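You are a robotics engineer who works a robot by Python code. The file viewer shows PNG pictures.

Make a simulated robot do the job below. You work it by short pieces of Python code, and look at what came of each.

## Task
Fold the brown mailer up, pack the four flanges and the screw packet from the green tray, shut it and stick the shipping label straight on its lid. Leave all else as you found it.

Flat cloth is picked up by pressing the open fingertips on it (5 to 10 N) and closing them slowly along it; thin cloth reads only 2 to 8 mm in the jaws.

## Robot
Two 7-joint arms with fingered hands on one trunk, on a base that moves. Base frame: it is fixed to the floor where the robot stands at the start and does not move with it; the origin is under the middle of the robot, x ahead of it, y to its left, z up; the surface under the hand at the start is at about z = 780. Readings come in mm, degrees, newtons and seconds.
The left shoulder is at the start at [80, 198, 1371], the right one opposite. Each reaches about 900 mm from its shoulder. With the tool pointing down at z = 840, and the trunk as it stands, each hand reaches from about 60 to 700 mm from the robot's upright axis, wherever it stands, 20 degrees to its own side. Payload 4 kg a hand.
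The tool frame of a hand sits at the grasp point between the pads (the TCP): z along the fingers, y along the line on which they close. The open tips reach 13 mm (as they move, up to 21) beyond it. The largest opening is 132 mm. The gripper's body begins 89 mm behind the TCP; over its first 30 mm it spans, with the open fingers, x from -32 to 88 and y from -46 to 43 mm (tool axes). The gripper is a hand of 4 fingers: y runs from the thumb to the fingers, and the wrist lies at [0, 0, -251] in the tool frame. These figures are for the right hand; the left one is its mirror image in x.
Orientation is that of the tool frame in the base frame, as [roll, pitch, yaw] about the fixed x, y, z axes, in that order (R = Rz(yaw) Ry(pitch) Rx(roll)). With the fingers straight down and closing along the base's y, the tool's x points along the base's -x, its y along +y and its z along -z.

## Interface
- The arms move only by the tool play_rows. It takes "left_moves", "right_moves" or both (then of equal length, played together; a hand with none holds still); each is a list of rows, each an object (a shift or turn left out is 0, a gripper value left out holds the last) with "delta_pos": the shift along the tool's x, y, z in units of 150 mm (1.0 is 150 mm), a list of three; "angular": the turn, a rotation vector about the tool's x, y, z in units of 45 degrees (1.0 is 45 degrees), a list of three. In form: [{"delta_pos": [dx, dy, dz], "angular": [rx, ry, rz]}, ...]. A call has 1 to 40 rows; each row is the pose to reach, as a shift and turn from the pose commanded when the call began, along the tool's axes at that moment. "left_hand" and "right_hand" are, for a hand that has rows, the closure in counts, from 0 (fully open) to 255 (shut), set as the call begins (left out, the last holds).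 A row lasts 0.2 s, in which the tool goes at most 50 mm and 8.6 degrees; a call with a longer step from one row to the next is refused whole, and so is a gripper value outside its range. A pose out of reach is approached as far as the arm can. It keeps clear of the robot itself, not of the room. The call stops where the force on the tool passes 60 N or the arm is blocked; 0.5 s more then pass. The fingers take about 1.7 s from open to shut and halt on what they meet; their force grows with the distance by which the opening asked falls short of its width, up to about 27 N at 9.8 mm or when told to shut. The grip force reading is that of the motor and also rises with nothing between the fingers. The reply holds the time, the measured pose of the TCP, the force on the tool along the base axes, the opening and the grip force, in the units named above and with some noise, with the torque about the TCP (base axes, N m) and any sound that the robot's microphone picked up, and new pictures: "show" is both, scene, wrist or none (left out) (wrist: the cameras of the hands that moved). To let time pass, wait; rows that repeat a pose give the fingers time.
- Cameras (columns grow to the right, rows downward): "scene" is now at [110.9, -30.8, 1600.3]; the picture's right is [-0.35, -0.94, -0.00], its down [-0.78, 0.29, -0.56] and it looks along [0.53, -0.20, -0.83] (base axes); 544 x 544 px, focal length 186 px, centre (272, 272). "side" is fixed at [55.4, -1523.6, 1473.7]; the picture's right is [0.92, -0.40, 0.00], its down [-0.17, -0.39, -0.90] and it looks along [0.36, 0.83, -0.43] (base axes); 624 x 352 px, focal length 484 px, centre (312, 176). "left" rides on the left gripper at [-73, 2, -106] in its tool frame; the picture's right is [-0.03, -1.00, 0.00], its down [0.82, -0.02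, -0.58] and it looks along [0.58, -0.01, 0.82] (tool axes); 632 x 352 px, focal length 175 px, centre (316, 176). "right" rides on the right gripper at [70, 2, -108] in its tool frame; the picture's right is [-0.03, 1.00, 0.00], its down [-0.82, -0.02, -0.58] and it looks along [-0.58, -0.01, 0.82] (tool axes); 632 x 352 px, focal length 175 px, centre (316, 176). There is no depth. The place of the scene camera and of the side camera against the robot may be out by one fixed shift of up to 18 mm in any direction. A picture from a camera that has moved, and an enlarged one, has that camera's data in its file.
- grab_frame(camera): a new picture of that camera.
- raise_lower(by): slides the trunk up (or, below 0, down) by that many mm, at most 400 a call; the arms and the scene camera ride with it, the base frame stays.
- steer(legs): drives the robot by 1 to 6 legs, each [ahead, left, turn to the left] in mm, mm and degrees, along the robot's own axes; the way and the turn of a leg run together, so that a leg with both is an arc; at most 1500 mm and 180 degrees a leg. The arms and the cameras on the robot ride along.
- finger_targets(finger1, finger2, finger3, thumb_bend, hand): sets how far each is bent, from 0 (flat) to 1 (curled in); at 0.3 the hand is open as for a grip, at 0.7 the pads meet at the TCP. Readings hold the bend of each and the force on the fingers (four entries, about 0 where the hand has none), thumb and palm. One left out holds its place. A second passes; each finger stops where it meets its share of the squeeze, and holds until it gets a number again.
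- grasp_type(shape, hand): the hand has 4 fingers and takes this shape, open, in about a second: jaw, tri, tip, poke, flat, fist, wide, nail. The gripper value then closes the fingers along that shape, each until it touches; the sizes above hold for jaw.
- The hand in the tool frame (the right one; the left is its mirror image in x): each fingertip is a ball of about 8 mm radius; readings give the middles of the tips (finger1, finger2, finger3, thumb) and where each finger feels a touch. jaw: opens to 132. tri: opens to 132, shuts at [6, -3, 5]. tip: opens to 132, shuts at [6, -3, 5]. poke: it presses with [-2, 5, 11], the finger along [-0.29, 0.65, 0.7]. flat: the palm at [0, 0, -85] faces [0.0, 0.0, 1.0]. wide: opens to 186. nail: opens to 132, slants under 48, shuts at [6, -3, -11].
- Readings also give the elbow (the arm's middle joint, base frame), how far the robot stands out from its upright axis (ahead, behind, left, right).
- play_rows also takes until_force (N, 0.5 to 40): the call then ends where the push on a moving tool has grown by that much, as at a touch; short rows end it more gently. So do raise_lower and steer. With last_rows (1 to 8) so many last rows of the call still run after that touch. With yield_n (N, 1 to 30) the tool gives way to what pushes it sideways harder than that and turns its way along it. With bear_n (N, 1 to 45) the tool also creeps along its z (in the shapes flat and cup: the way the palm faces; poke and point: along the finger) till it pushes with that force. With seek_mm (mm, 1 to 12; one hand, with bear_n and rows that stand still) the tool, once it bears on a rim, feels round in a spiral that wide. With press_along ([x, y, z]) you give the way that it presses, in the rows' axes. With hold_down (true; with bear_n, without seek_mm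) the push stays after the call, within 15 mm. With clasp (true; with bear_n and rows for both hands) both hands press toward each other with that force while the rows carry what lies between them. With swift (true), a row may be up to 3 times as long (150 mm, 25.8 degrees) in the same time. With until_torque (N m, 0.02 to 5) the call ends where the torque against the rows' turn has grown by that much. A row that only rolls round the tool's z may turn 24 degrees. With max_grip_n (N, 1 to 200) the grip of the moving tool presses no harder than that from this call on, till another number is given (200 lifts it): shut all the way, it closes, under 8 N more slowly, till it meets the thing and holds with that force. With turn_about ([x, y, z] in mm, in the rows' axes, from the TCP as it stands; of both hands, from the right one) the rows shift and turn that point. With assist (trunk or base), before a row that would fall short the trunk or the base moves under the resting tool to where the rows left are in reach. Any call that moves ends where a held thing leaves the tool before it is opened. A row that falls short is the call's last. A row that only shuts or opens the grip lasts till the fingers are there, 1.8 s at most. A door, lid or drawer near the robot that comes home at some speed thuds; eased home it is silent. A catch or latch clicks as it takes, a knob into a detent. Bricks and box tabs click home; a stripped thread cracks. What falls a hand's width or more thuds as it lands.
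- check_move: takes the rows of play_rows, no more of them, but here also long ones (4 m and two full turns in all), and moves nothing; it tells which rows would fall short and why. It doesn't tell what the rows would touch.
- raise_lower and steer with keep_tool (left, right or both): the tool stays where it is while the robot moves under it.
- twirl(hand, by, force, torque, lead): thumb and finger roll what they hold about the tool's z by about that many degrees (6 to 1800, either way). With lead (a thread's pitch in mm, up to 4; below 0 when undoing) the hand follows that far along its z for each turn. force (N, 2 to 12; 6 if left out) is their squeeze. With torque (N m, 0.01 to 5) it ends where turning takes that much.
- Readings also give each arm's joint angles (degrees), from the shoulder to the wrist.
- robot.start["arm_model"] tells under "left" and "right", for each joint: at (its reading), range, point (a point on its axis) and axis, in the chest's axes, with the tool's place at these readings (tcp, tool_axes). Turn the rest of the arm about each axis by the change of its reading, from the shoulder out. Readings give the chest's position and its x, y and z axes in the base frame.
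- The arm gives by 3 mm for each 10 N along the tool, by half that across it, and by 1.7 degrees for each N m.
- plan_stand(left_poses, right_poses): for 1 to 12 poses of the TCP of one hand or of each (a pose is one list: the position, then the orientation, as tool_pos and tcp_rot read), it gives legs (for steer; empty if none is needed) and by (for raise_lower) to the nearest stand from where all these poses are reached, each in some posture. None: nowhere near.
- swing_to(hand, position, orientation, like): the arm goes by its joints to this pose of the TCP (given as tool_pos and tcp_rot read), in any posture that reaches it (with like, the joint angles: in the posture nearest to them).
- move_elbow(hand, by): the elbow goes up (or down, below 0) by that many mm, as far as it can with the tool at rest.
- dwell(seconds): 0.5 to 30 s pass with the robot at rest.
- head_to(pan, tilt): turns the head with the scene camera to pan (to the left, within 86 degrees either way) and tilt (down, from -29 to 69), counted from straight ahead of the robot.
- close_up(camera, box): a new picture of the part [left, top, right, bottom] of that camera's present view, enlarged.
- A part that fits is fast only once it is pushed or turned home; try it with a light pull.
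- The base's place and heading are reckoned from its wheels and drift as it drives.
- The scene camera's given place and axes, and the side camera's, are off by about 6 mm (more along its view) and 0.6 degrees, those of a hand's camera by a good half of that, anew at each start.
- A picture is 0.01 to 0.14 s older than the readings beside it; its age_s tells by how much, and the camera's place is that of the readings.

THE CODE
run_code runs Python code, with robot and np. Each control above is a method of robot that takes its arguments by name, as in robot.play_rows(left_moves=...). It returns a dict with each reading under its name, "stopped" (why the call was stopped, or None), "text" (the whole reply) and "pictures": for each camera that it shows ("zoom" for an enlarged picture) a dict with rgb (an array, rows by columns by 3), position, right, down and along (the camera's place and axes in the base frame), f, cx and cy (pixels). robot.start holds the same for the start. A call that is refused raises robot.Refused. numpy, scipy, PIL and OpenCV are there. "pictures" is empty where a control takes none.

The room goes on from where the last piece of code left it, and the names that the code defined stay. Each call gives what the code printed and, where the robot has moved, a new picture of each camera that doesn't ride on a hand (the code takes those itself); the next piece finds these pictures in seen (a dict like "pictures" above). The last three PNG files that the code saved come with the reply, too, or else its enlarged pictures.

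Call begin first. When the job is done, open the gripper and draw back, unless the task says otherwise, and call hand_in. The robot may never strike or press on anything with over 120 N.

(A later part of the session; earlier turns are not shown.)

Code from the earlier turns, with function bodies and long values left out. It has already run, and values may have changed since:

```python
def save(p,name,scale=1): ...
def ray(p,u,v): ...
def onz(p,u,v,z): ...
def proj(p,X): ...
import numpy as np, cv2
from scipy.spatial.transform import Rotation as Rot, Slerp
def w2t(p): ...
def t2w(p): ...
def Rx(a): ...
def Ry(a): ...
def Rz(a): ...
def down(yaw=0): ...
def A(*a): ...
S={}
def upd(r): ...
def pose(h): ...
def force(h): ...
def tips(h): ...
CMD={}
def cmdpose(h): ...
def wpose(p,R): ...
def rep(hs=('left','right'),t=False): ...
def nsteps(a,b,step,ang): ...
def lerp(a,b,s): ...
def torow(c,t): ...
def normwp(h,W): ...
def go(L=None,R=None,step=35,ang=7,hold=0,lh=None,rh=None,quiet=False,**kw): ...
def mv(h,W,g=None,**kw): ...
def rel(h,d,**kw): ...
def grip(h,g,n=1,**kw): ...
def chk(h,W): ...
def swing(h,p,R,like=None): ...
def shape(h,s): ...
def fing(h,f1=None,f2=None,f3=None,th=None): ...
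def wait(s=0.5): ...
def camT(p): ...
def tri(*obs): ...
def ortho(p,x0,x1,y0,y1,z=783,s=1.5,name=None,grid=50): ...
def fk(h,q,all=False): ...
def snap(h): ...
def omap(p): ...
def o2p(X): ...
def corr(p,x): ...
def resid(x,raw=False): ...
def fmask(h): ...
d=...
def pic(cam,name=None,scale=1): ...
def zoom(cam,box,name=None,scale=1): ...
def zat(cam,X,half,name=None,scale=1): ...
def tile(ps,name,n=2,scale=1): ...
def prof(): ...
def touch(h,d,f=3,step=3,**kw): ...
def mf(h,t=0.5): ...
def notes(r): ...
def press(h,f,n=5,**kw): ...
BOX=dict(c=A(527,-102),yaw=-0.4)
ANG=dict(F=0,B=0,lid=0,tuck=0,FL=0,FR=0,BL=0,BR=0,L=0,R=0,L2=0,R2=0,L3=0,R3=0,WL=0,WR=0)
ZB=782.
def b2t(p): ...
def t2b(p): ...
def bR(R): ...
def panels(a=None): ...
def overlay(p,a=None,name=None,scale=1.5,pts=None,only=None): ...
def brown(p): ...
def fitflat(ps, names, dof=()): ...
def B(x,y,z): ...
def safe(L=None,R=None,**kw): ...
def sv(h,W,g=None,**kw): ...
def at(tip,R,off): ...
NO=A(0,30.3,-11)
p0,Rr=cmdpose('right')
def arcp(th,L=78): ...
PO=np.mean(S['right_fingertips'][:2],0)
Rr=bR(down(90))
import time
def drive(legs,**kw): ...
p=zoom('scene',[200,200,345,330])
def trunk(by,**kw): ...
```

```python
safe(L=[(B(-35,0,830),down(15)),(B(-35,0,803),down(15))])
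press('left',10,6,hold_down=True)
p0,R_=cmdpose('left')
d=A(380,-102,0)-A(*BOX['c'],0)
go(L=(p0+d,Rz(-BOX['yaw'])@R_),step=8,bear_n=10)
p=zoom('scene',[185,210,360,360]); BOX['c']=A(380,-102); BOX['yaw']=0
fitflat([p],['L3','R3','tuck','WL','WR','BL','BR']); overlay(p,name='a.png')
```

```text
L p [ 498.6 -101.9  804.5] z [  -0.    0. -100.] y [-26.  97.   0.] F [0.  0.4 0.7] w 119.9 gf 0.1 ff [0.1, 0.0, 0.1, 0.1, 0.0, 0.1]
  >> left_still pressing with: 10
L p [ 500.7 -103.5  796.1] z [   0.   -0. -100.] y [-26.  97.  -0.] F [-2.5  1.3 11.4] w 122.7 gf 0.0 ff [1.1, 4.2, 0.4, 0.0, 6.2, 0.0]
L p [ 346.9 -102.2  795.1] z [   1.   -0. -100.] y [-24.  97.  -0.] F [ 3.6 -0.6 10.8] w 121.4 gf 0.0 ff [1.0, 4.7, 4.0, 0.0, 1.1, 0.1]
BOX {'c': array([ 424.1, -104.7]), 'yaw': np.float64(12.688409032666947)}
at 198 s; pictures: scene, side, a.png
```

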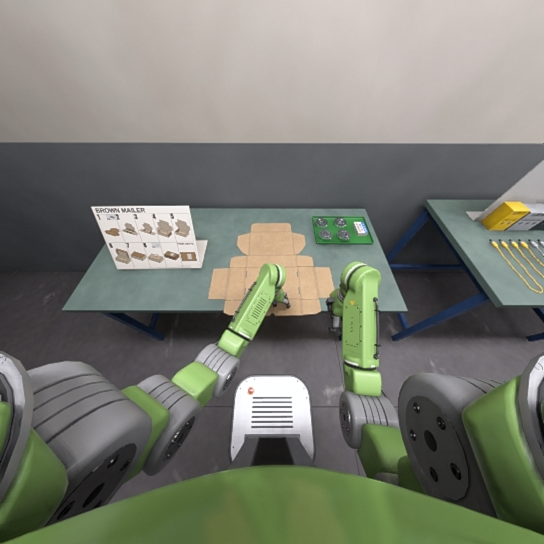

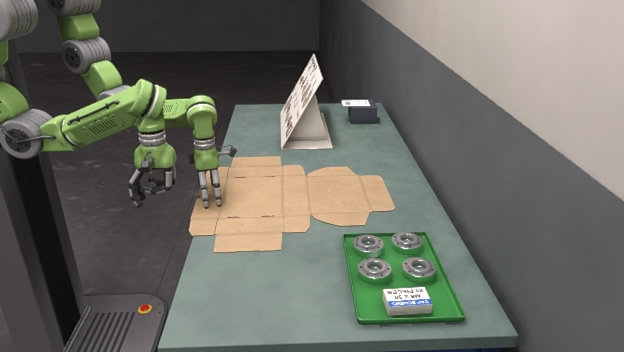

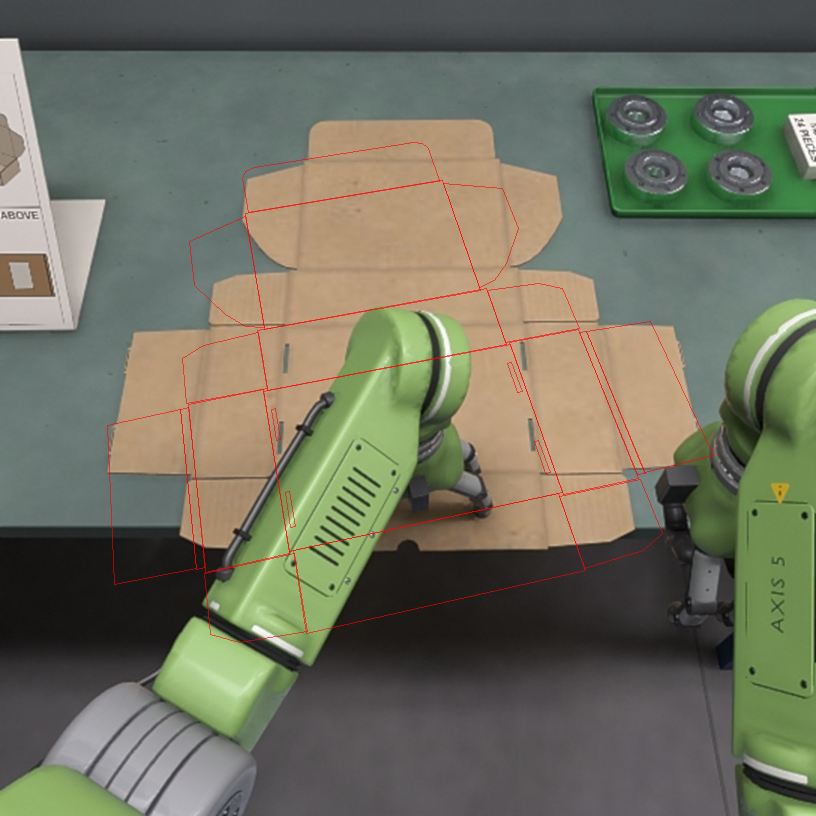

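```python
BOX['c']=A(474,-102); BOX['yaw']=0.5
fitflat([p],['L3','R3','tuck','WL','WR','BL','BR'])
rel('left',(0,0,30),quiet=True)
fing('left',.2,.2,.2,.2); wait(.5); print(S['left_fingertips'])
safe(L=[(B(45,0,825),down(10)),(B(45,0,800),down(10))])
r=press('left',12,6,hold_down=True); print(r.get('left_touch'),S['left_fingertips'])
p=zoom('scene',[185,210,360,360]);fitflat([p],['L3','R3','tuck','WL','WR','BL','BR']); overlay(p,name='a.png')
```

```text
BOX {'c': array([ 476.2, -102.4]), 'yaw': np.float64(0.6931754394032361)}
[[-17.9, 83.4, 1.4], [19.2, 85.5, 1.7], [17.5, -84.9, 1.3], [-17.8, -85.4, 0.1]]
L p [ 520.7 -102.3  795.6] z [  -1.    0. -100.] y [-17.  98.   1.] F [ 1.4 -0.1  0.7] w 153.7 gf 0.1 ff [0.0, 0.0, 0.0, 0.1, 0.1, 0.0]
  >> left_still pressing with: 12 | left hand out of reach, approached as far as the arm can: row 2 (row 2: the arm is stretched; short by 0.0 mm and 0.0 degrees)
L p [ 521.  -101.8  789.6] z [  -0.    0. -100.] y [-18.  98.   0.] F [ 1.2 -0.5  2.9] w 154.8 gf 1.5 ff [1.7, 0.9, 0.1, 0.0, 0.5, 0.0]
[[-17.9, 84.9, 6.3], [17.9, 84.7, 7.4], None, [-18.1, -85.5, 6.6]] [[-18.3, 84.7, 0.9], [17.8, 85.4, -0.1], [18.5, -86.9, -1.9], [-17.8, -85.4, 0.1]]
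BOX {'c': array([ 475.7, -104.1]), 'yaw': np.float64(0.8542520730499831)}
at 204 s; pictures: scene, side, a.png
```

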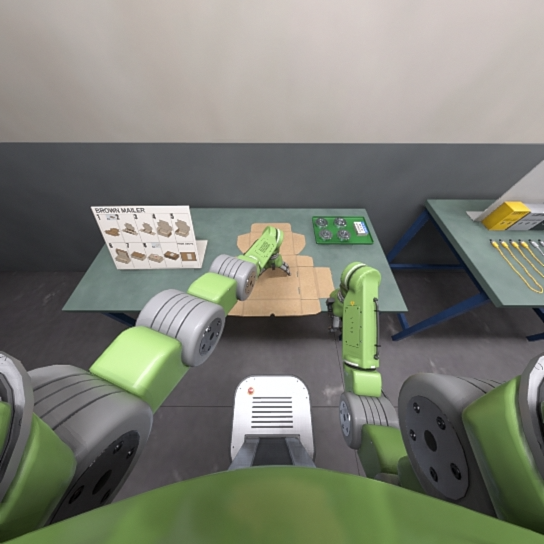

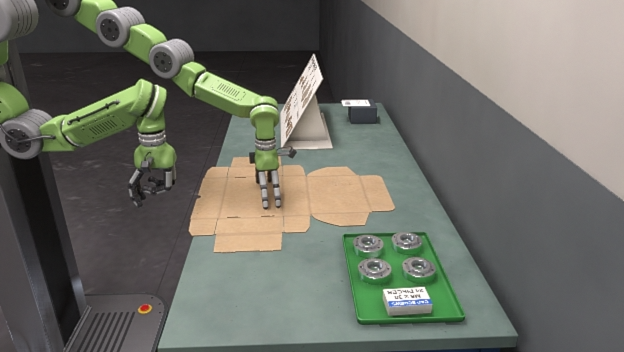

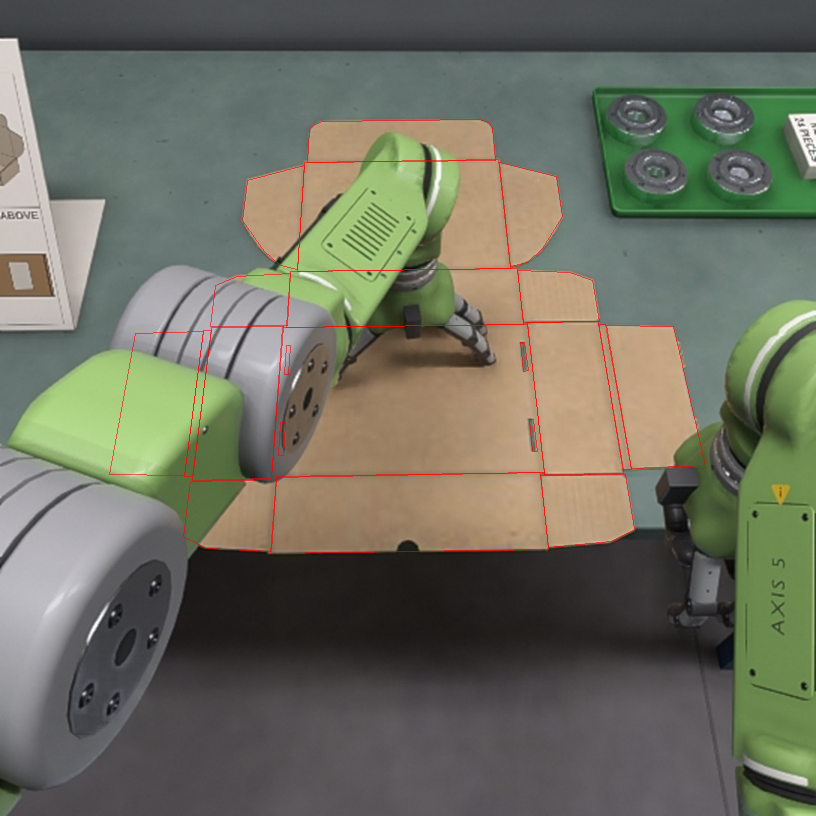

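```python
rel('left',(-10,0,40),quiet=True)
drive([[75,0,0]],keep_tool='both')
shape('right','nail'); grip('right',170,3); fing('right',f3=1,th=1)
p=zoom('scene',[185,220,360,370]);fitflat([p],['L3','R3','tuck','WL','WR','BL','BR'])
safe(L=[(B(45,10,820),down(10)),(B(45,10,797),down(10))])
r=press('left',15,6,hold_down=True); print(r.get('left_touch'),S['left_fingertips'])
Rr=bR(down(90))
safe(R=[at(B(-195,-60,850),Rr,NO),at(B(-195,-60,762),Rr,NO)])
safe(R=at(B(-160,-60,762),Rr,NO),step=8)
tile([zat('side',(330,-150,800),90),pic('right')],'a.png',1,1.6)
```

```text
>> STOPPED: stopped in row 2 (left hand): the held thing left the tool; the commanded pose is now the measured one
  >> cut short: leg 1
robot [ -63.9 -104.4] -20.5
R p [ 268.9 -328.1  898.7] z [  -1.    1. -100.] y [-100.   -2.    1.] F [ 0.1 -0.1  0.6] w 42.5 gf 0.0 ff [0.0, 0.1, 0.0, 0.1, 0.1, 0.1]
BOX {'c': array([ 475.5, -102.3]), 'yaw': np.float64(0.6818621296493816)}
L p [522.2 -91.9 797.7] z [   0.   -0. -100.] y [-17.  99.  -0.] F [-0.3  0.1  1. ] w 159.8 gf 0.1 ff [0.0, 0.0, 0.0, 0.1, 0.1, 0.0]
  >> left_still pressing with: 15
L p [520.6 -91.5 788.7] z [   0.   -0. -100.] y [-17.  98.  -0.] F [-4.2  2.6 16.4] w 160.3 gf 8.3 ff [5.5, 3.8, 7.3, 0.0, 0.0, 0.1]
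[[-18.1, 84.9, 5.8], [18.3, 85.5, 5.1], [18.0, -86.1, 5.3], None] [[-18.1, 85.2, -0.1], [18.0, 85.1, -1.1], [17.4, -85.9, -0.5], [-17.9, -89.9, -4.5]]
  >> left_still pressing with: 15
R p [ 313.2 -163.1  757.8] z [   1.    0. -100.] y [-100.   -1.   -1.] F [ 1.  -2.5 14.1] w 15.1 gf 7.2 ff [0.0, 0.0, 8.0, 0.1, 5.7, 0.0]
  >> left_still pressing with: 15
R p [ 343.8 -164.7  757.7] z [  -0.    0. -100.] y [-100.   -1.    0.] F [-9.  -0.6 23.4] w 17.0 gf 11.1 ff [0.1, 0.0, 10.4, 0.0, 12.3, 0.0]
at 217 s; pictures: scene, side, a.png
```

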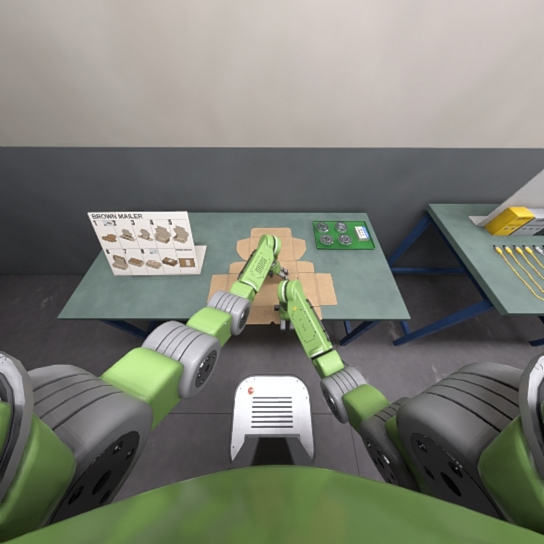

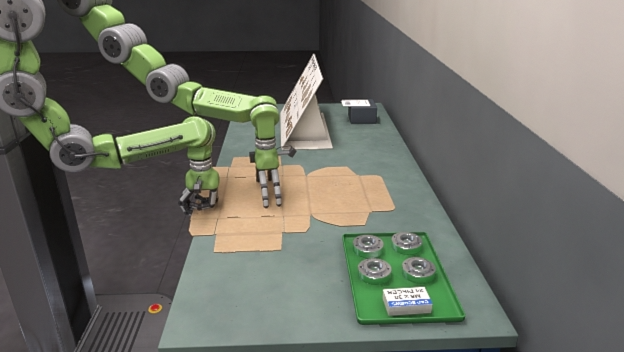

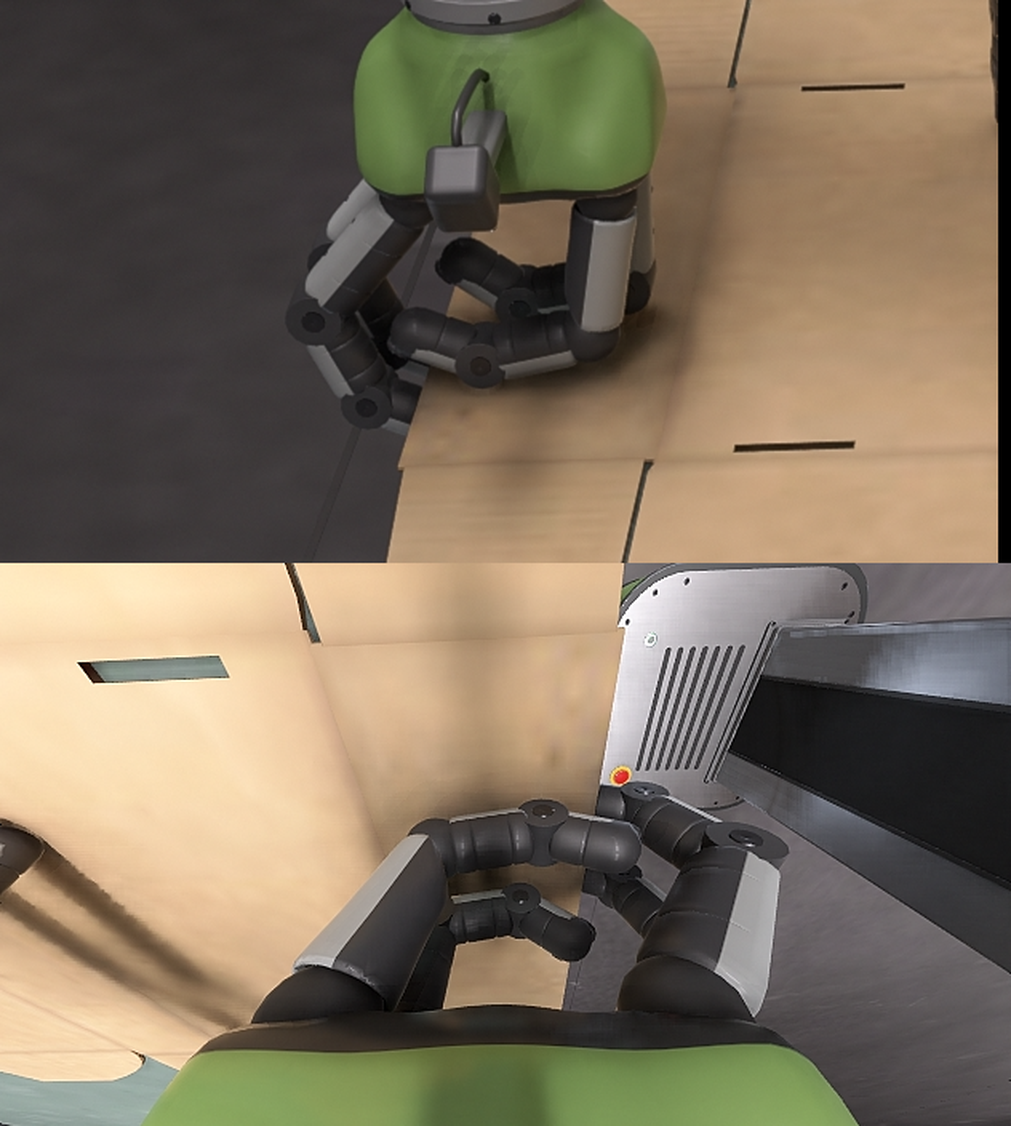

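```python
def fpos(th,rad=70,off=10,y=-60):
    t=np.radians(th); return B(-89-rad*np.cos(t)-off*np.sin(t),y,ZB+rad*np.sin(t)-off*np.cos(t))
for th in [8,16,30,45,60,75,90]:
    r=go(R=at(fpos(th),Rr,NO),step=5,quiet=True); f=mf('right'); t=np.radians(th)
    print(th,'F',f,'rad',round(-f[0]*np.cos(t)+f[2]*np.sin(t),1),'tan',round(-f[0]*np.sin(t)-f[2]*np.cos(t),2),S['right_finger forces'],r.get('right_touch'))
tile([zat('side',(380,-150,820),120),pic('right')],'a.png',1,1.6)
```

```text
>> left_still pressing with: 15
  >> left_still pressing with: 15
8 F [-0.1  0.5 -1.8] rad -0.1 tan 1.77 [0.9, 0.7, 0.0, 0.1, 0.0, 0.0] [[18.1, 32.7, -17.5], [-18.0, 33.4, -18.9], None, None]
  >> left_still pressing with: 15
  >> left_still pressing with: 15
16 F [-2.8 -2.1 -3. ] rad 1.9 tan 3.68 [2.0, 1.8, 0.0, 0.0, 0.0, 0.1] [[18.4, 34.3, -19.0], [-18.2, 35.9, -19.1], None, None]
  >> left_still pressing with: 15
  >> left_still pressing with: 15
30 F [-2.3 -1.6 -3. ] rad 0.5 tan 3.72 [2.1, 1.8, 0.1, 0.0, 0.0, 0.1] [[18.8, 33.0, -17.5], [-18.2, 33.5, -17.9], None, None]
  >> left_still pressing with: 15
  >> left_still pressing with: 15
45 F [-3.8 -0.8 -3.4] rad 0.2 tan 5.07 [2.5, 2.4, 0.0, 0.1, 0.1, 0.0] [[18.7, 30.0, -14.3], [-18.4, 30.2, -15.0], None, None]
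  >> left_still pressing with: 15
  >> left_still pressing with: 15
60 F [-3.4 -3.1 -3.5] rad -1.4 tan 4.71 [2.4, 2.1, 0.0, 0.0, 0.0, 0.1] [[18.9, 27.7, -13.9], [-18.1, 28.9, -13.7], None, None]
  >> left_still pressing with: 15
  >> left_still pressing with: 15
75 F [-3.4 -0.8 -3.4] rad -2.4 tan 4.13 [2.0, 2.1, 0.0, 0.1, 0.0, 0.0] [[18.4, 26.7, -11.5], [-17.6, 26.7, -12.7], None, None]
  >> left_still pressing with: 15
  >> left_still pressing with: 15
90 F [-3.2 -0.9 -2.5] rad -2.5 tan 3.22 [1.4, 1.5, 0.0, 0.0, 0.0, 0.0] [[17.9, 27.6, -10.7], [-18.1, 27.1, -10.3], None, None]
at 230 s; pictures: scene, side, a.png
```

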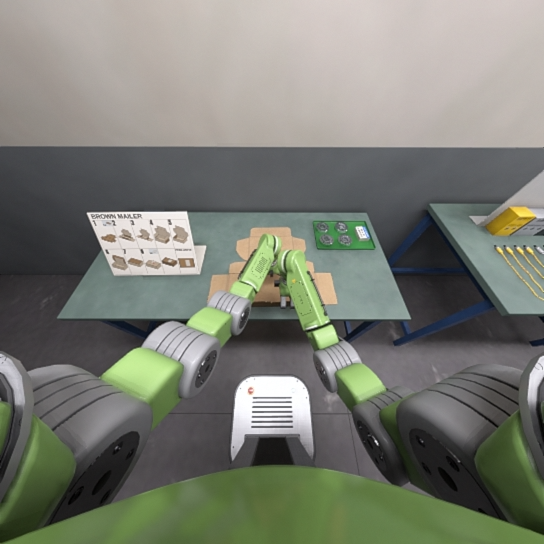

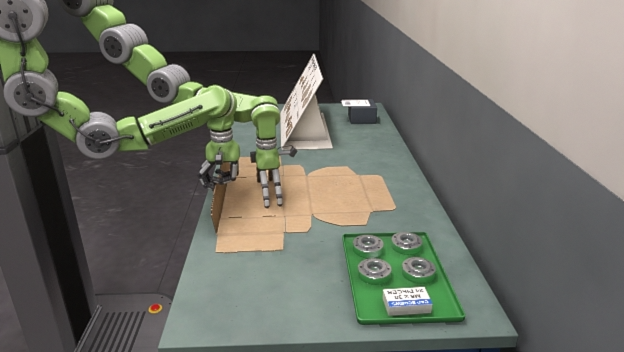

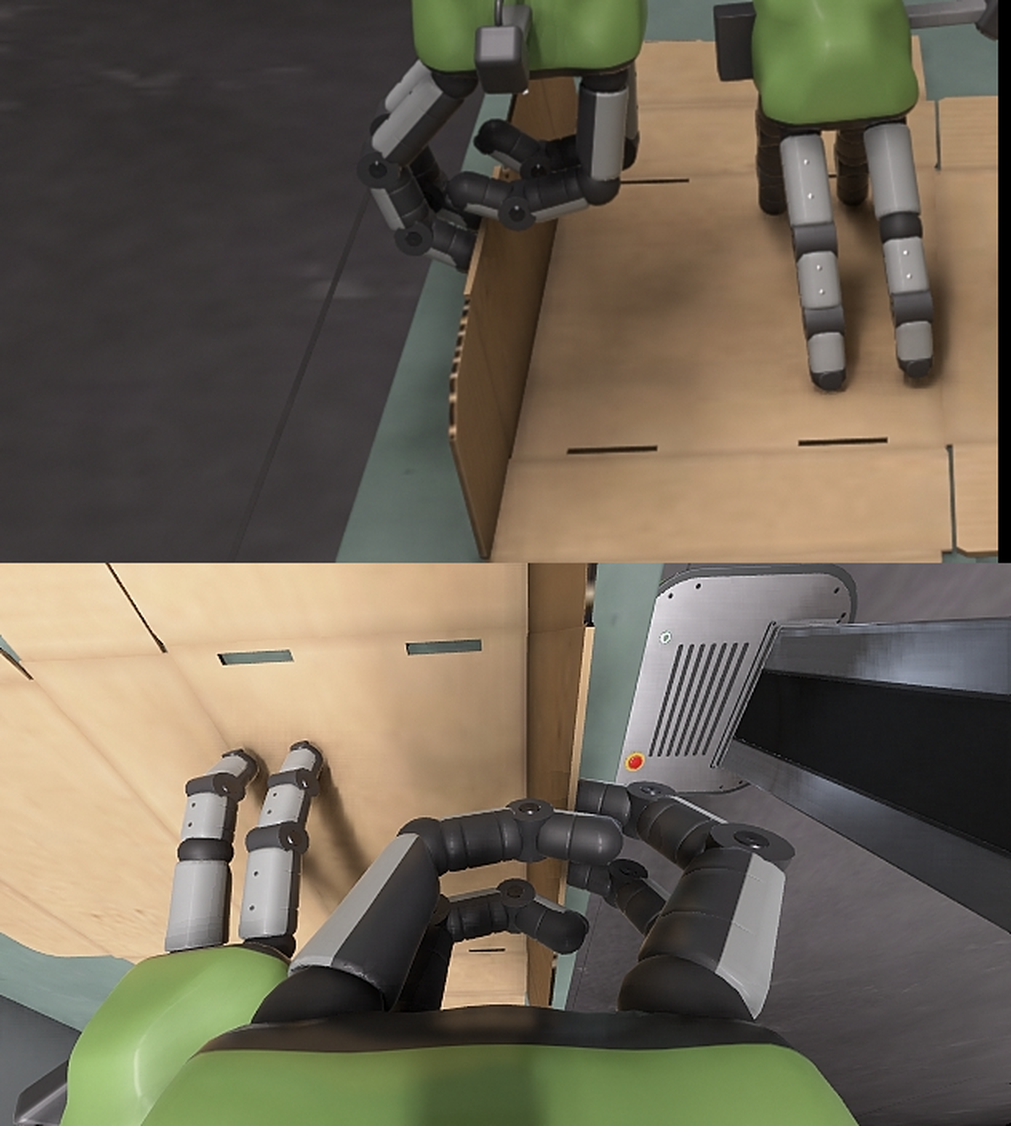

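```python
for th in [82,74,66,58,50,40]:
    r=go(R=at(fpos(th),Rr,NO),step=5,quiet=True); f=mf('right'); t=np.radians(th)
    print(th,'tan',round(-f[0]*np.sin(t)-f[2]*np.cos(t),2),S['right_finger forces'])
p=zoom('side',[170,130,420,270]); fitflat([p],['L3','R3','tuck','WL','WR','BL','BR'])
ANG['F']=60
overlay(zat('side',(380,-200,820),120),name='a.png',scale=1.6)
overlay(pic('right'),name='b.png',scale=1.6)
```

```text
>> left_still pressing with: 15
  >> left_still pressing with: 15
82 tan 1.87 [1.0, 1.0, 0.0, 0.0, 0.0, 0.1]
  >> left_still pressing with: 15
  >> left_still pressing with: 15
74 tan 1.47 [0.9, 0.8, 0.1, 0.1, 0.0, 0.0]
  >> left_still pressing with: 15
  >> left_still pressing with: 15
66 tan 1.7 [0.7, 0.7, 0.0, 0.0, 0.0, 0.1]
  >> left_still pressing with: 15 | STOPPED: stopped in row 2 (right hand): the held thing left the tool; the commanded pose is now the measured one
  >> left_still pressing with: 15
58 tan 0.37 [0.3, 0.3, 0.1, 0.0, 0.0, 0.1]
  >> left_still pressing with: 15
  >> left_still pressing with: 15
50 tan 0.01 [0.0, 0.1, 0.1, 0.0, 0.0, 0.1]
  >> left_still pressing with: 15
  >> left_still pressing with: 15
40 tan 0.24 [0.0, 0.0, 0.0, 0.1, 0.8, 0.0]
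BOX {'c': array([ 478.5, -105.6]), 'yaw': np.float64(1.0161624932362605)}
at 239 s; pictures: scene, side, a.png, b.png
```

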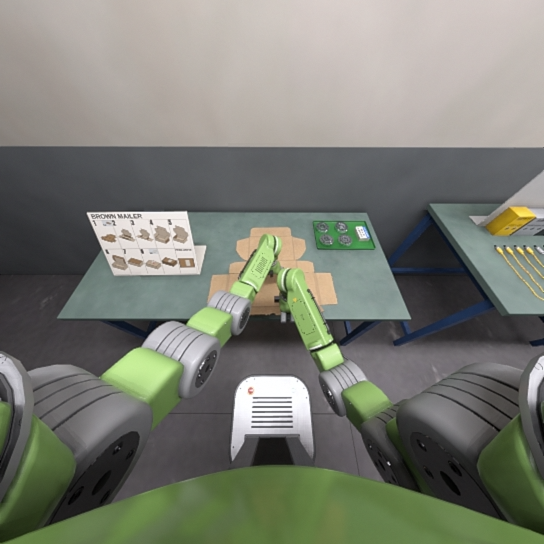

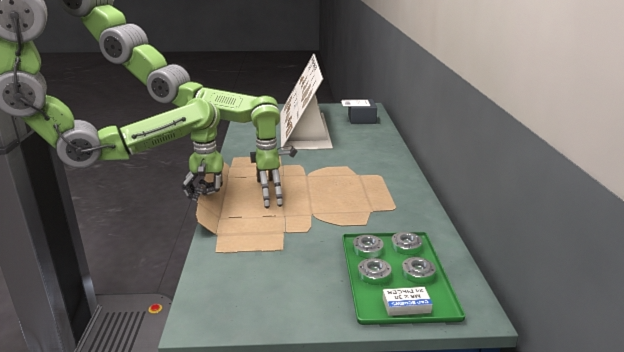

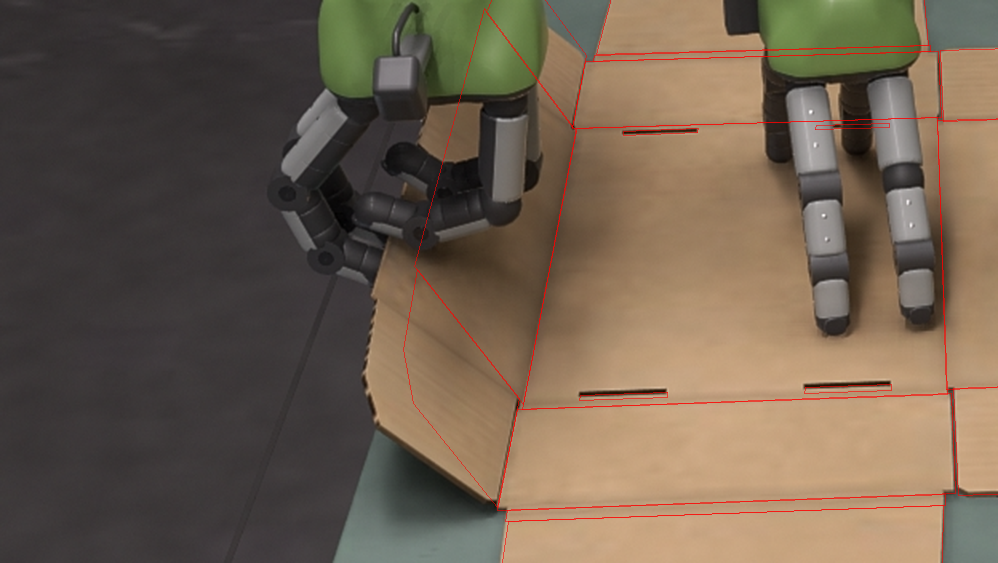

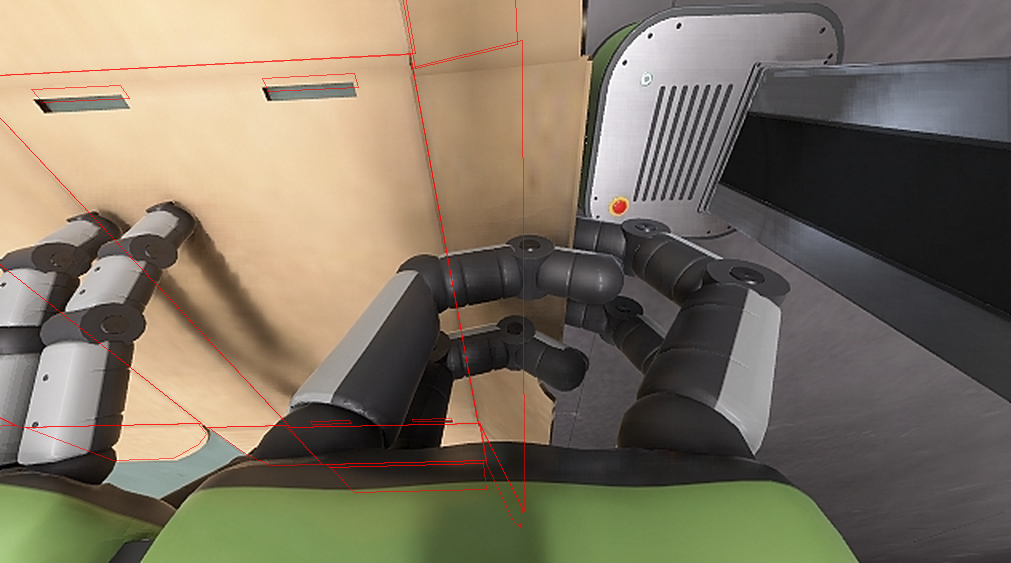

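```python
BOX['c']=A(478.5,-103); BOX['yaw']=0.9
def Rtilt(t): return bR(Ry(-t)@down(90))
print(Rtilt(25)[:,2])
go(R=at(fpos(50),Rtilt(0),NO),quiet=True)
safe(R=at(fpos(50,y=-85),Rtilt(5),NO),step=8,quiet=True)
for th,tl in [(65,10),(80,15),(95,20),(110,25),(122,25),(133,25)]:
    r=safe(R=at(fpos(th,68,10,-85),Rtilt(tl),NO),step=6,ang=3,quiet=True); f=mf('right'); t=np.radians(th)
    print(th,'F',f,'rad',round(-f[0]*np.cos(t)+f[2]*np.sin(t),1),'tan',round(-f[0]*np.sin(t)-f[2]*np.cos(t),2),S['right_finger forces'],r.get('right_touch'))
wait(1.5); print(S['right_finger forces'])
ANG['F']=128
overlay(zat('side',(380,-200,820),120),name='a.png',scale=1.6)
for th in [120,110,100,92,84,76]:
    r=go(R=at(fpos(th,68,10,-85),Rtilt(25),NO),step=6,quiet=True); print(th,S['right_finger forces'])
safe(R=[at(fpos(60,68,10,-85),Rtilt(25),NO),at(B(-150,-85,880),Rtilt(25),NO)])
ANG['F']=90
overlay(zat('side',(380,-200,820),120),name='b.png',scale=1.6)
```

```text
[ 0.4  0.  -0.9]
  >> left_still pressing with: 15
  >> left_still pressing with: 15
  >> left_still pressing with: 15
  >> left_still pressing with: 15
65 F [-1.1 -0.2 -0.9] rad -0.4 tan 1.38 [0.7, 0.8, 0.0, 0.0, 0.0, 0.0] [[18.3, 24.1, -12.7], [-17.9, 23.9, -12.3], None, None]
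  >> left_still pressing with: 15
  >> left_still pressing with: 15
80 F [-2.4 -0.2 -2.1] rad -1.6 tan 2.73 [1.1, 1.3, 0.0, 0.1, 0.0, 0.0] [[17.7, 25.6, -9.3], [-18.4, 25.0, -9.8], None, None]
  >> left_still pressing with: 15
  >> left_still pressing with: 15
95 F [-3.2 -0.7 -1.9] rad -2.2 tan 3.04 [1.6, 1.7, 0.0, 0.0, 0.0, 0.1] [[18.3, 26.4, -8.3], [-20.3, 27.1, -7.8], None, None]
  >> left_still pressing with: 15
  >> left_still pressing with: 15
110 F [-3.9  0.2 -0.4] rad -1.8 tan 3.53 [1.9, 2.2, 0.1, 0.1, 0.0, 0.1] [[14.7, 28.9, -1.6], [-21.1, 30.0, -1.4], None, None]
  >> left_still pressing with: 15
  >> left_still pressing with: 15
122 F [-4.7  0.1  0.4] rad -2.1 tan 4.25 [1.6, 2.6, 0.0, 0.0, 0.0, 0.0] [[15.8, 29.0, -2.4], [-20.9, 29.9, -1.1], None, None]
  >> left_still pressing with: 15
  >> left_still pressing with: 15
133 F [-5.1  0.2  1.6] rad -2.3 tan 4.76 [1.6, 3.1, 0.1, 0.1, 0.1, 0.0] [[16.0, 28.8, -2.5], [-20.6, 29.9, -0.9], None, None]
  >> left_still pressing with: 15
[1.5, 2.5, 0.0, 0.0, 0.0, 0.0]
  >> left_still pressing with: 15
120 [0.7, 0.9, 0.0, 0.0, 0.0, 0.0]
  >> left_still pressing with: 15 | STOPPED: stopped in row 2 (right hand): the held thing left the tool; the commanded pose is now the measured one
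110 [0.4, 1.1, 0.1, 0.1, 0.1, 0.0]
  >> left_still pressing with: 15 | STOPPED: stopped in row 3 (right hand): the held thing left the tool; the commanded pose is now the measured one
100 [0.3, 1.0, 0.0, 0.0, 0.0, 0.0]
  >> left_still pressing with: 15 | STOPPED: stopped in row 2 (right hand): the held thing left the tool; the commanded pose is now the measured one
92 [0.4, 0.9, 0.0, 0.1, 0.0, 0.1]
  >> left_still pressing with: 15 | STOPPED: stopped in row 2 (right hand): the held thing left the tool; the commanded pose is now the measured one
84 [0.2, 0.9, 0.0, 0.1, 0.0, 0.0]
  >> left_still pressing with: 15
76 [0.0, 0.1, 0.0, 0.1, 0.0, 0.0]
  >> left_still pressing with: 15
R p [ 361.7 -190.6  883.8] z [ 43.   1. -90.] y [-90.  -1. -43.] F [-0.4 -1.1  0. ] w 12.2 gf 0.1 ff [0.1, 0.0, 0.0, 0.1, 0.0, 0.0]
at 259 s; pictures: scene, side, a.png, b.png
```

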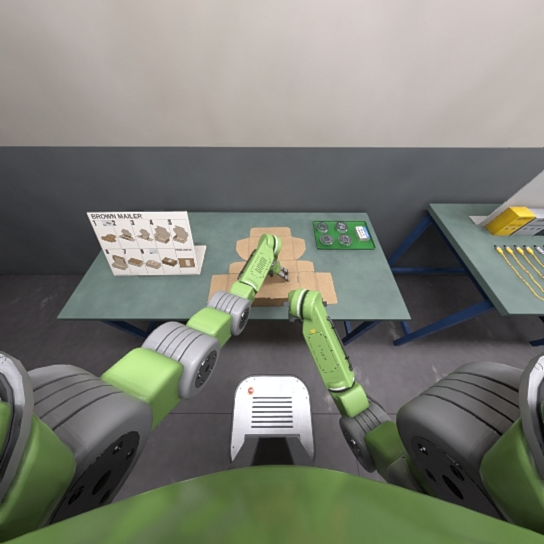

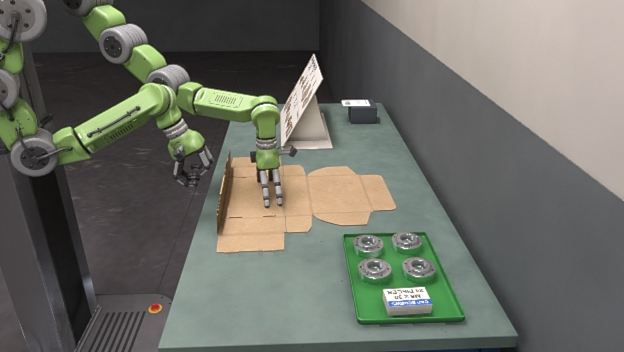

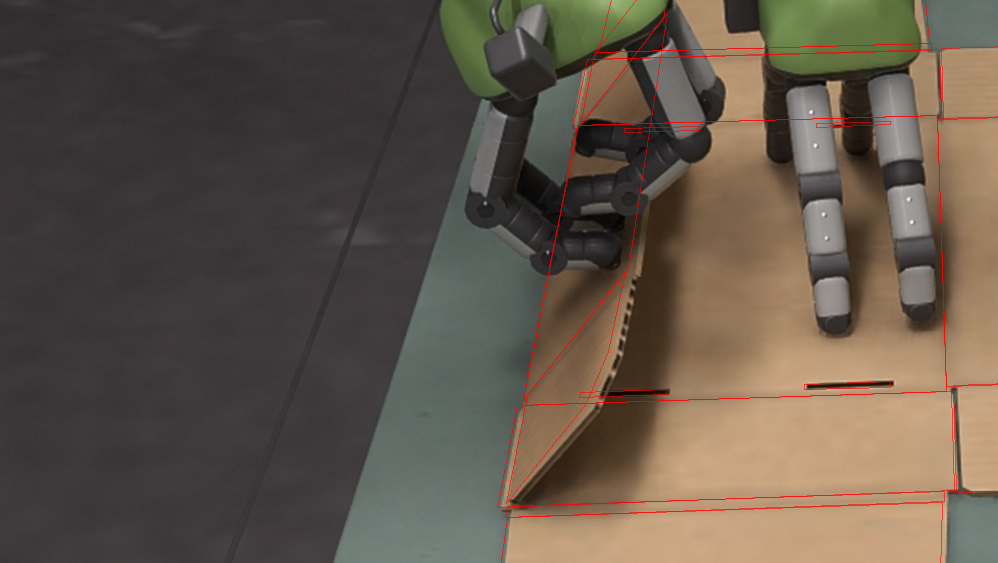

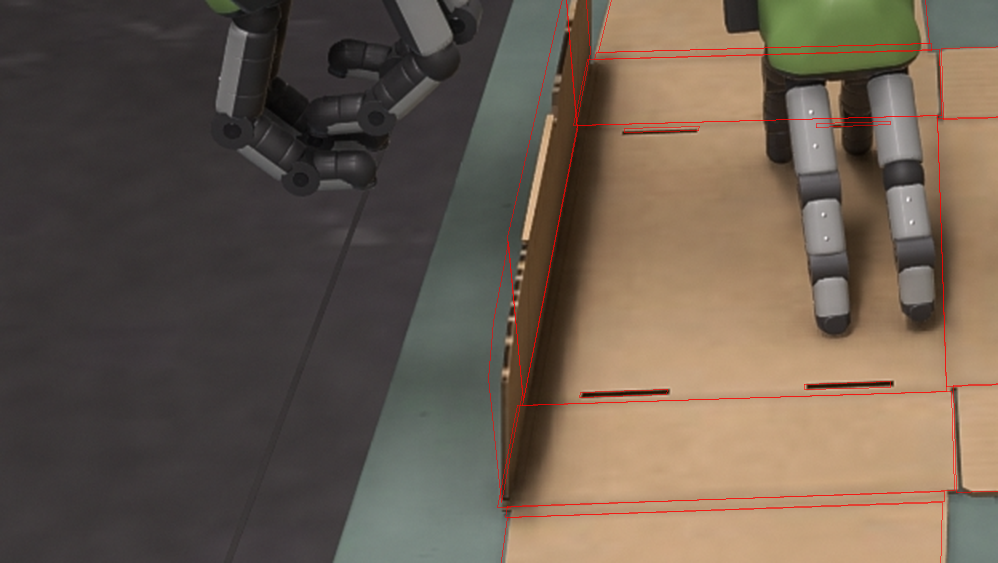

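```python
import re
def go(L=None,R=None,step=35,ang=7,hold=0,lh=None,rh=None,quiet=False,cont=True,**kw):
    W={}
    if L is not None: W['left']=normwp('left',L)
    if R is not None: W['right']=normwp('right',R)
    n=max(len(w) for w in W.values())
    for h in W: W[h]=W[h]+[W[h][-1]]*(n-len(W[h]))
    cur={h:cmdpose(h) for h in W}; P={h:[] for h in W}; prev=dict(cur)
    for i in range(n):
        k=max(nsteps(prev[h],W[h][i],step,ang) for h in W)
        for h in W:
            P[h]+=[lerp(prev[h],W[h][i],(j+1)/k) for j in range(k)]; prev[h]=W[h][i]
    for h in W: P[h]+=[P[h][-1]]*hold
    N=len(P[list(W)[0]]); i=0; tries=0
    while i<N:
        j=min(N,i+40)
        for m in range(i,j):
            if any(np.degrees(Rot.from_matrix(cur[h][1].T@P[h][m][1]).magnitude())>170 for h in W): j=m;break
        a=dict(kw)
        for h in W: a[h+'_moves']=[torow(cur[h],t) for t in P[h][i:j]]
        if lh is not None: a['left_hand']=int(lh)
        if rh is not None: a['right_hand']=int(rh)
        r=upd(robot.play_rows(**a))
        if r['stopped'] and cont and 'held thing left' in r['stopped'] and tries<30:
            tries+=1
            for h in W: CMD[h]=None; cur[h]=cmdpose(h)
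            d=[sum(np.linalg.norm(P[h][m][0]-cur[h][0])+3*np.degrees(Rot.from_matrix(cur[h][1].T@P[h][m][1]).magnitude()) for h in W) for m in range(i,j)]
            m=int(re.search(r'row (\d+)',r['stopped']).group(1)); i=i+int(np.argmin(d[:m+1]))
            for h in W: P[h].insert(i,lerp(cur[h],P[h][i],.5))
            N+=1; continue
        notes(r)
        for h in W: cur[h]=P[h][j-1]; CMD[h]=None if (r['stopped'] or 'bear_n' in kw or 'yield_n' in kw) else cur[h]
        if r['stopped']: break
        if j<N and any(np.linalg.norm(pose(h)[0]-cur[h][0])>15 for h in W): print('  off track'); break
        i=j
    if not quiet: rep(list(W))
    return r
def notes(r):
    keys=set(k for k in robot.start.keys())|{'left_mean force','right_mean force','left_touch','right_touch','stops so far','left_still pressing with','right_still pressing with'}
    out=[l for l in r['text'].split('\n') if l.split(':')[0] not in keys and 'joints allow' not in l]
    if r.get('stopped'): out=[l for l in out if l!=r['stopped']]+['STOPPED: '+str(r['stopped'])[:110]]
    if out: print('  >>',' | '.join(out))
ANG['F']=95
safe(R=[(A(340,-330,920),down(90))])
safe(L=(B(40,10,890),down(10)))
shape('left','jaw')
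safe(L=[(B(-40,-20,900),down(50)),(B(-85,-45,890),bR(down(90)))],lh=150)
tile([zat('side',(400,-150,850),150),pic('left')],'a.png',1,1.5)
overlay(pic('left'),name='b.png',scale=2)
```

```text
R p [ 339.4 -329.7  919.3] z [  -0.    1. -100.] y [-100.   -0.    0.] F [ 0.5 -0.6  0.1] w 12.2 gf 0.0 ff [0.0, 0.0, 0.0, 0.0, 0.0, 0.0]
L p [517.4 -92.  889.2] z [   1.   -0. -100.] y [-17.  99.  -0.] F [-0.6  0.2 -0.2] w 158.9 gf 0.1 ff [0.0, 0.0, 0.1, 0.0, 0.0, 0.0]
L p [ 392.2 -148.5  889.5] z [   1.    0. -100.] y [-100.   -2.   -1.] F [ 0.4 -0.   0.2] w 54.4 gf 0.1 ff [0.0, 0.0, 0.1, 0.0, 0.0, 0.0]
at 267 s; pictures: scene, side, a.png, b.png
```

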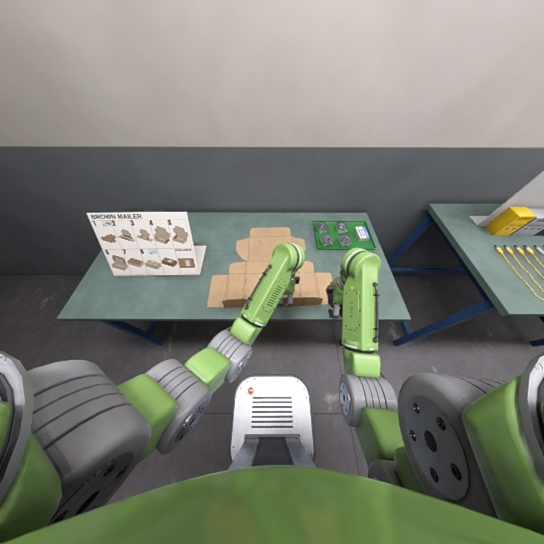

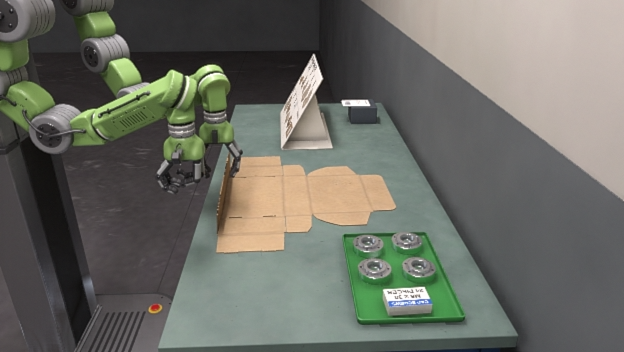

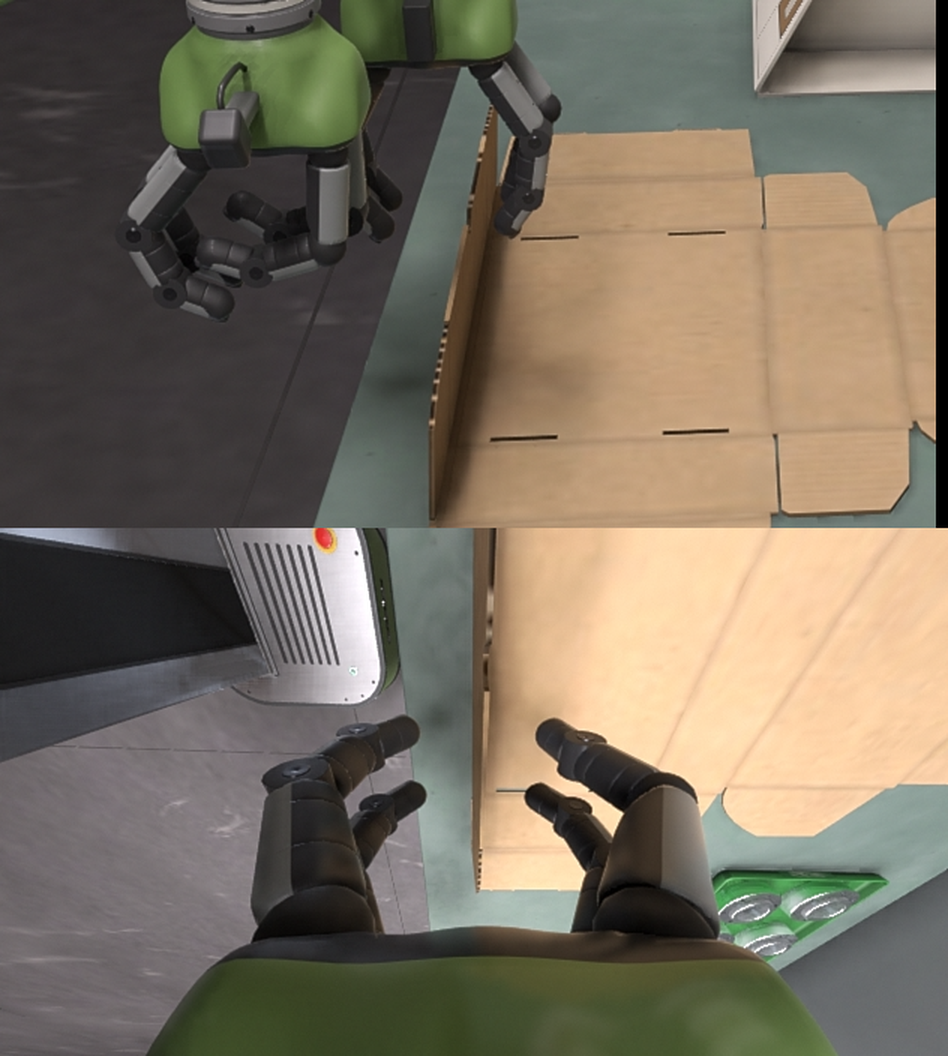

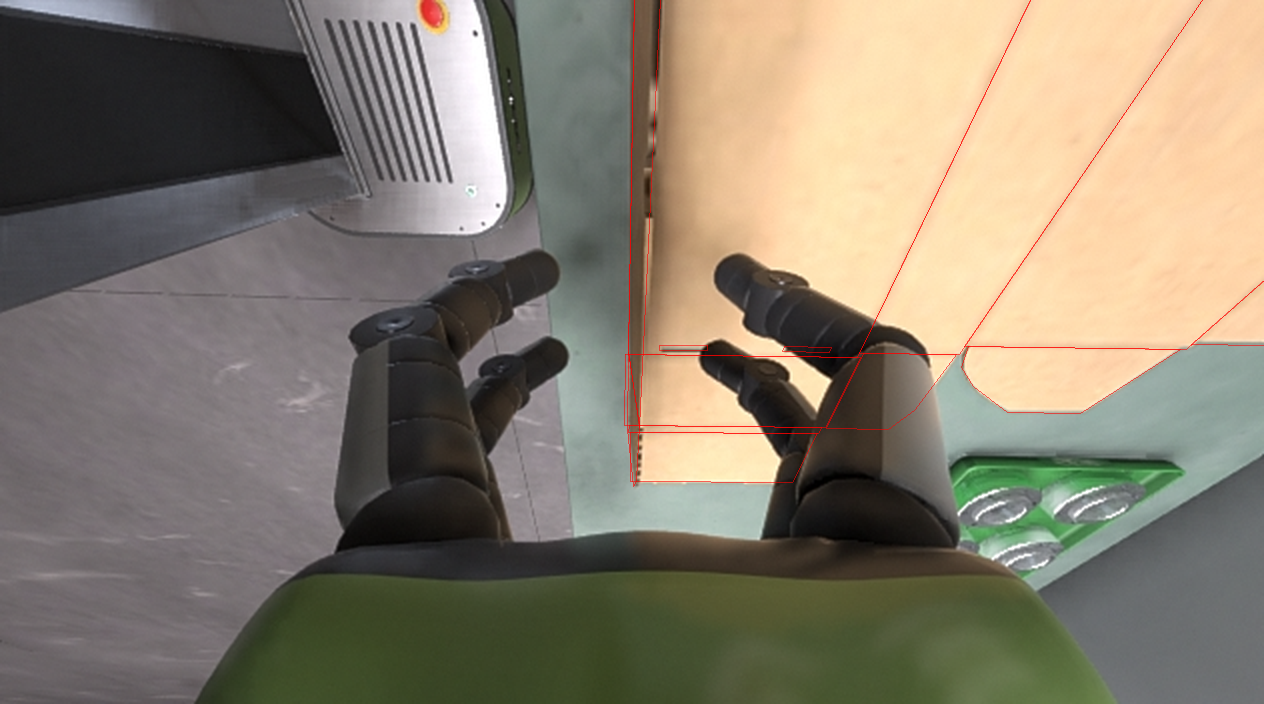

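```python
def armm(h,p,R,st):
    # margin (deg-like) of best posture; st=(X,Y,heading,chest z) in T frame
    Wp=p-251*R[:,2]; C=Rz(st[2]); sh=A(st[0],st[1],st[3])+C@A(78.7+3.5,197.5*(1 if h=='left' else -1),0)
    d=Wp-sh; r=np.hypot(d[0],d[1]); az=np.degrees(np.arctan2(d[1],d[0]))-st[2]; az=(az+180)%360-180
    ph=np.radians(np.arange(0,150,2.)); er=r-311.7*np.sin(ph); ez=-d[2]-311.7*np.cos(ph)
    D=np.hypot(er,ez); c=(D**2-168**2-172**2)/(2*168*172); e=np.arccos(np.clip(c,-1,1))
    a1=np.degrees(np.arctan2(er,ez)-np.arctan2(172*np.sin(e),168+172*np.cos(e)))
    q2=a1;q3=np.degrees(e)-12.2;q4=np.degrees(ph)-q2-q3
    u=d[:2]/r; fa=np.stack([np.sin(ph)*u[0],np.sin(ph)*u[1],-np.cos(ph)],1)
    be=np.degrees(np.arccos(np.clip(fa@R[:,2],-1,1)))
    E=sh[:2]+er[:,None]*u-A(st[0],st[1])
    m=np.min([(340-D)/1.5,q2+66,124-q2,95-q3,q4-2,147-q4,118-be,be-8,np.full_like(D,107-abs(az)),(np.linalg.norm(E,axis=1)-190)/3],axis=0)
    return m.max()
def stand():
    c=w2t(S['chest position']); return A(c[0],c[1],S['robot x, y, heading'][2]+20.4,c[2])
def margins(PL,PR,st): return [round(armm('left',*x,st)) for x in PL],[round(armm('right',*x,st)) for x in PR]
import itertools
def beststand(PL,PR,X=None,Y=None,Hd=(0,),Z=None,top=6):
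    s=stand(); out=[]
    for st in itertools.product(X or [s[0]],Y or [s[1]],Hd,Z or [s[3]]):
        a,b=margins(PL,PR,st); out.append((min(a+b),st,a,b))
    out.sort(key=lambda o:-o[0])
    for o in out[:top]: print(o[0],np.round(o[1]),o[2],o[3])
print(stand())
sv_=dict(BOX); BOX['c']=A(390,-102);BOX['yaw']=0
def hookpose(th,roll=None,r=189,y=-178,off=10.5,tilt=20):
    roll=th if roll is None else roll
    tip=B(89,y,ZB)+bR(Ry(-th))@A(r,0,-off); R=bR(Ry(-roll)@Rx(tilt)@down(180)); return at(tip,R,NO)
print(hookpose(0)[1])
PL=[(B(-85,-45,830),down(90)),(B(-80,-45,920),down(90)),(B(-10,10,790),down(10)),(B(-20,255,790),down(90))]
PR=[hookpose(t) for t in (2,30,60,90)]
beststand(PL,PR,X=[-60,-30,0,30,60],Y=[-200,-150,-100,-50],Hd=(0,10,20,30),Z=[1250,1300,1350],top=10)
beststand(PL,PR,X=[-60,-30,0,30,60],Y=[-200,-150,-100,-50],Hd=(0,),Z=[1250,1300,1350],top=3)
BOX.update(sv_)
```

```text
[ -60.5 -103.7   -0.1 1341.1]
[[ 1.  -0.   0. ]
 [-0.  -0.9  0.3]
 [-0.  -0.3 -0.9]]
5 [   0 -200   10 1300] [9, 7, 8, 18] [13, 30, 5, 5]
5 [  30 -200    0 1300] [16, 8, 8, 7] [12, 25, 7, 5]
5 [  60 -200   10 1300] [18, 8, 9, 7] [26, 18, 5, 7]
5 [  60 -200   10 1350] [18, 14, 9, 8] [18, 16, 5, 8]
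4 [ -30 -200   10 1300] [7, 6, 11, 24] [4, 37, 8, 5]
4 [   0 -200   10 1350] [9, 8, 9, 19] [5, 29, 4, 12]
4 [   0 -150    0 1300] [10, 8, 8, 8] [4, 34, 8, 8]
4 [  30 -150    0 1350] [14, 12, 8, 4] [5, 27, 5, 11]
3 [  30 -200    0 1350] [17, 13, 8, 8] [3, 25, 7, 12]
3 [  30 -200   10 1300] [13, 10, 8, 12] [19, 24, 3, 6]
5 [  30 -200    0 1300] [16, 8, 8, 7] [12, 25, 7, 5]
4 [   0 -150    0 1300] [10, 8, 8, 8] [4, 34, 8, 8]
4 [  30 -150    0 1350] [14, 12, 8, 4] [5, 27, 5, 11]
at 267 s; pictures: none, as the robot has not moved
```

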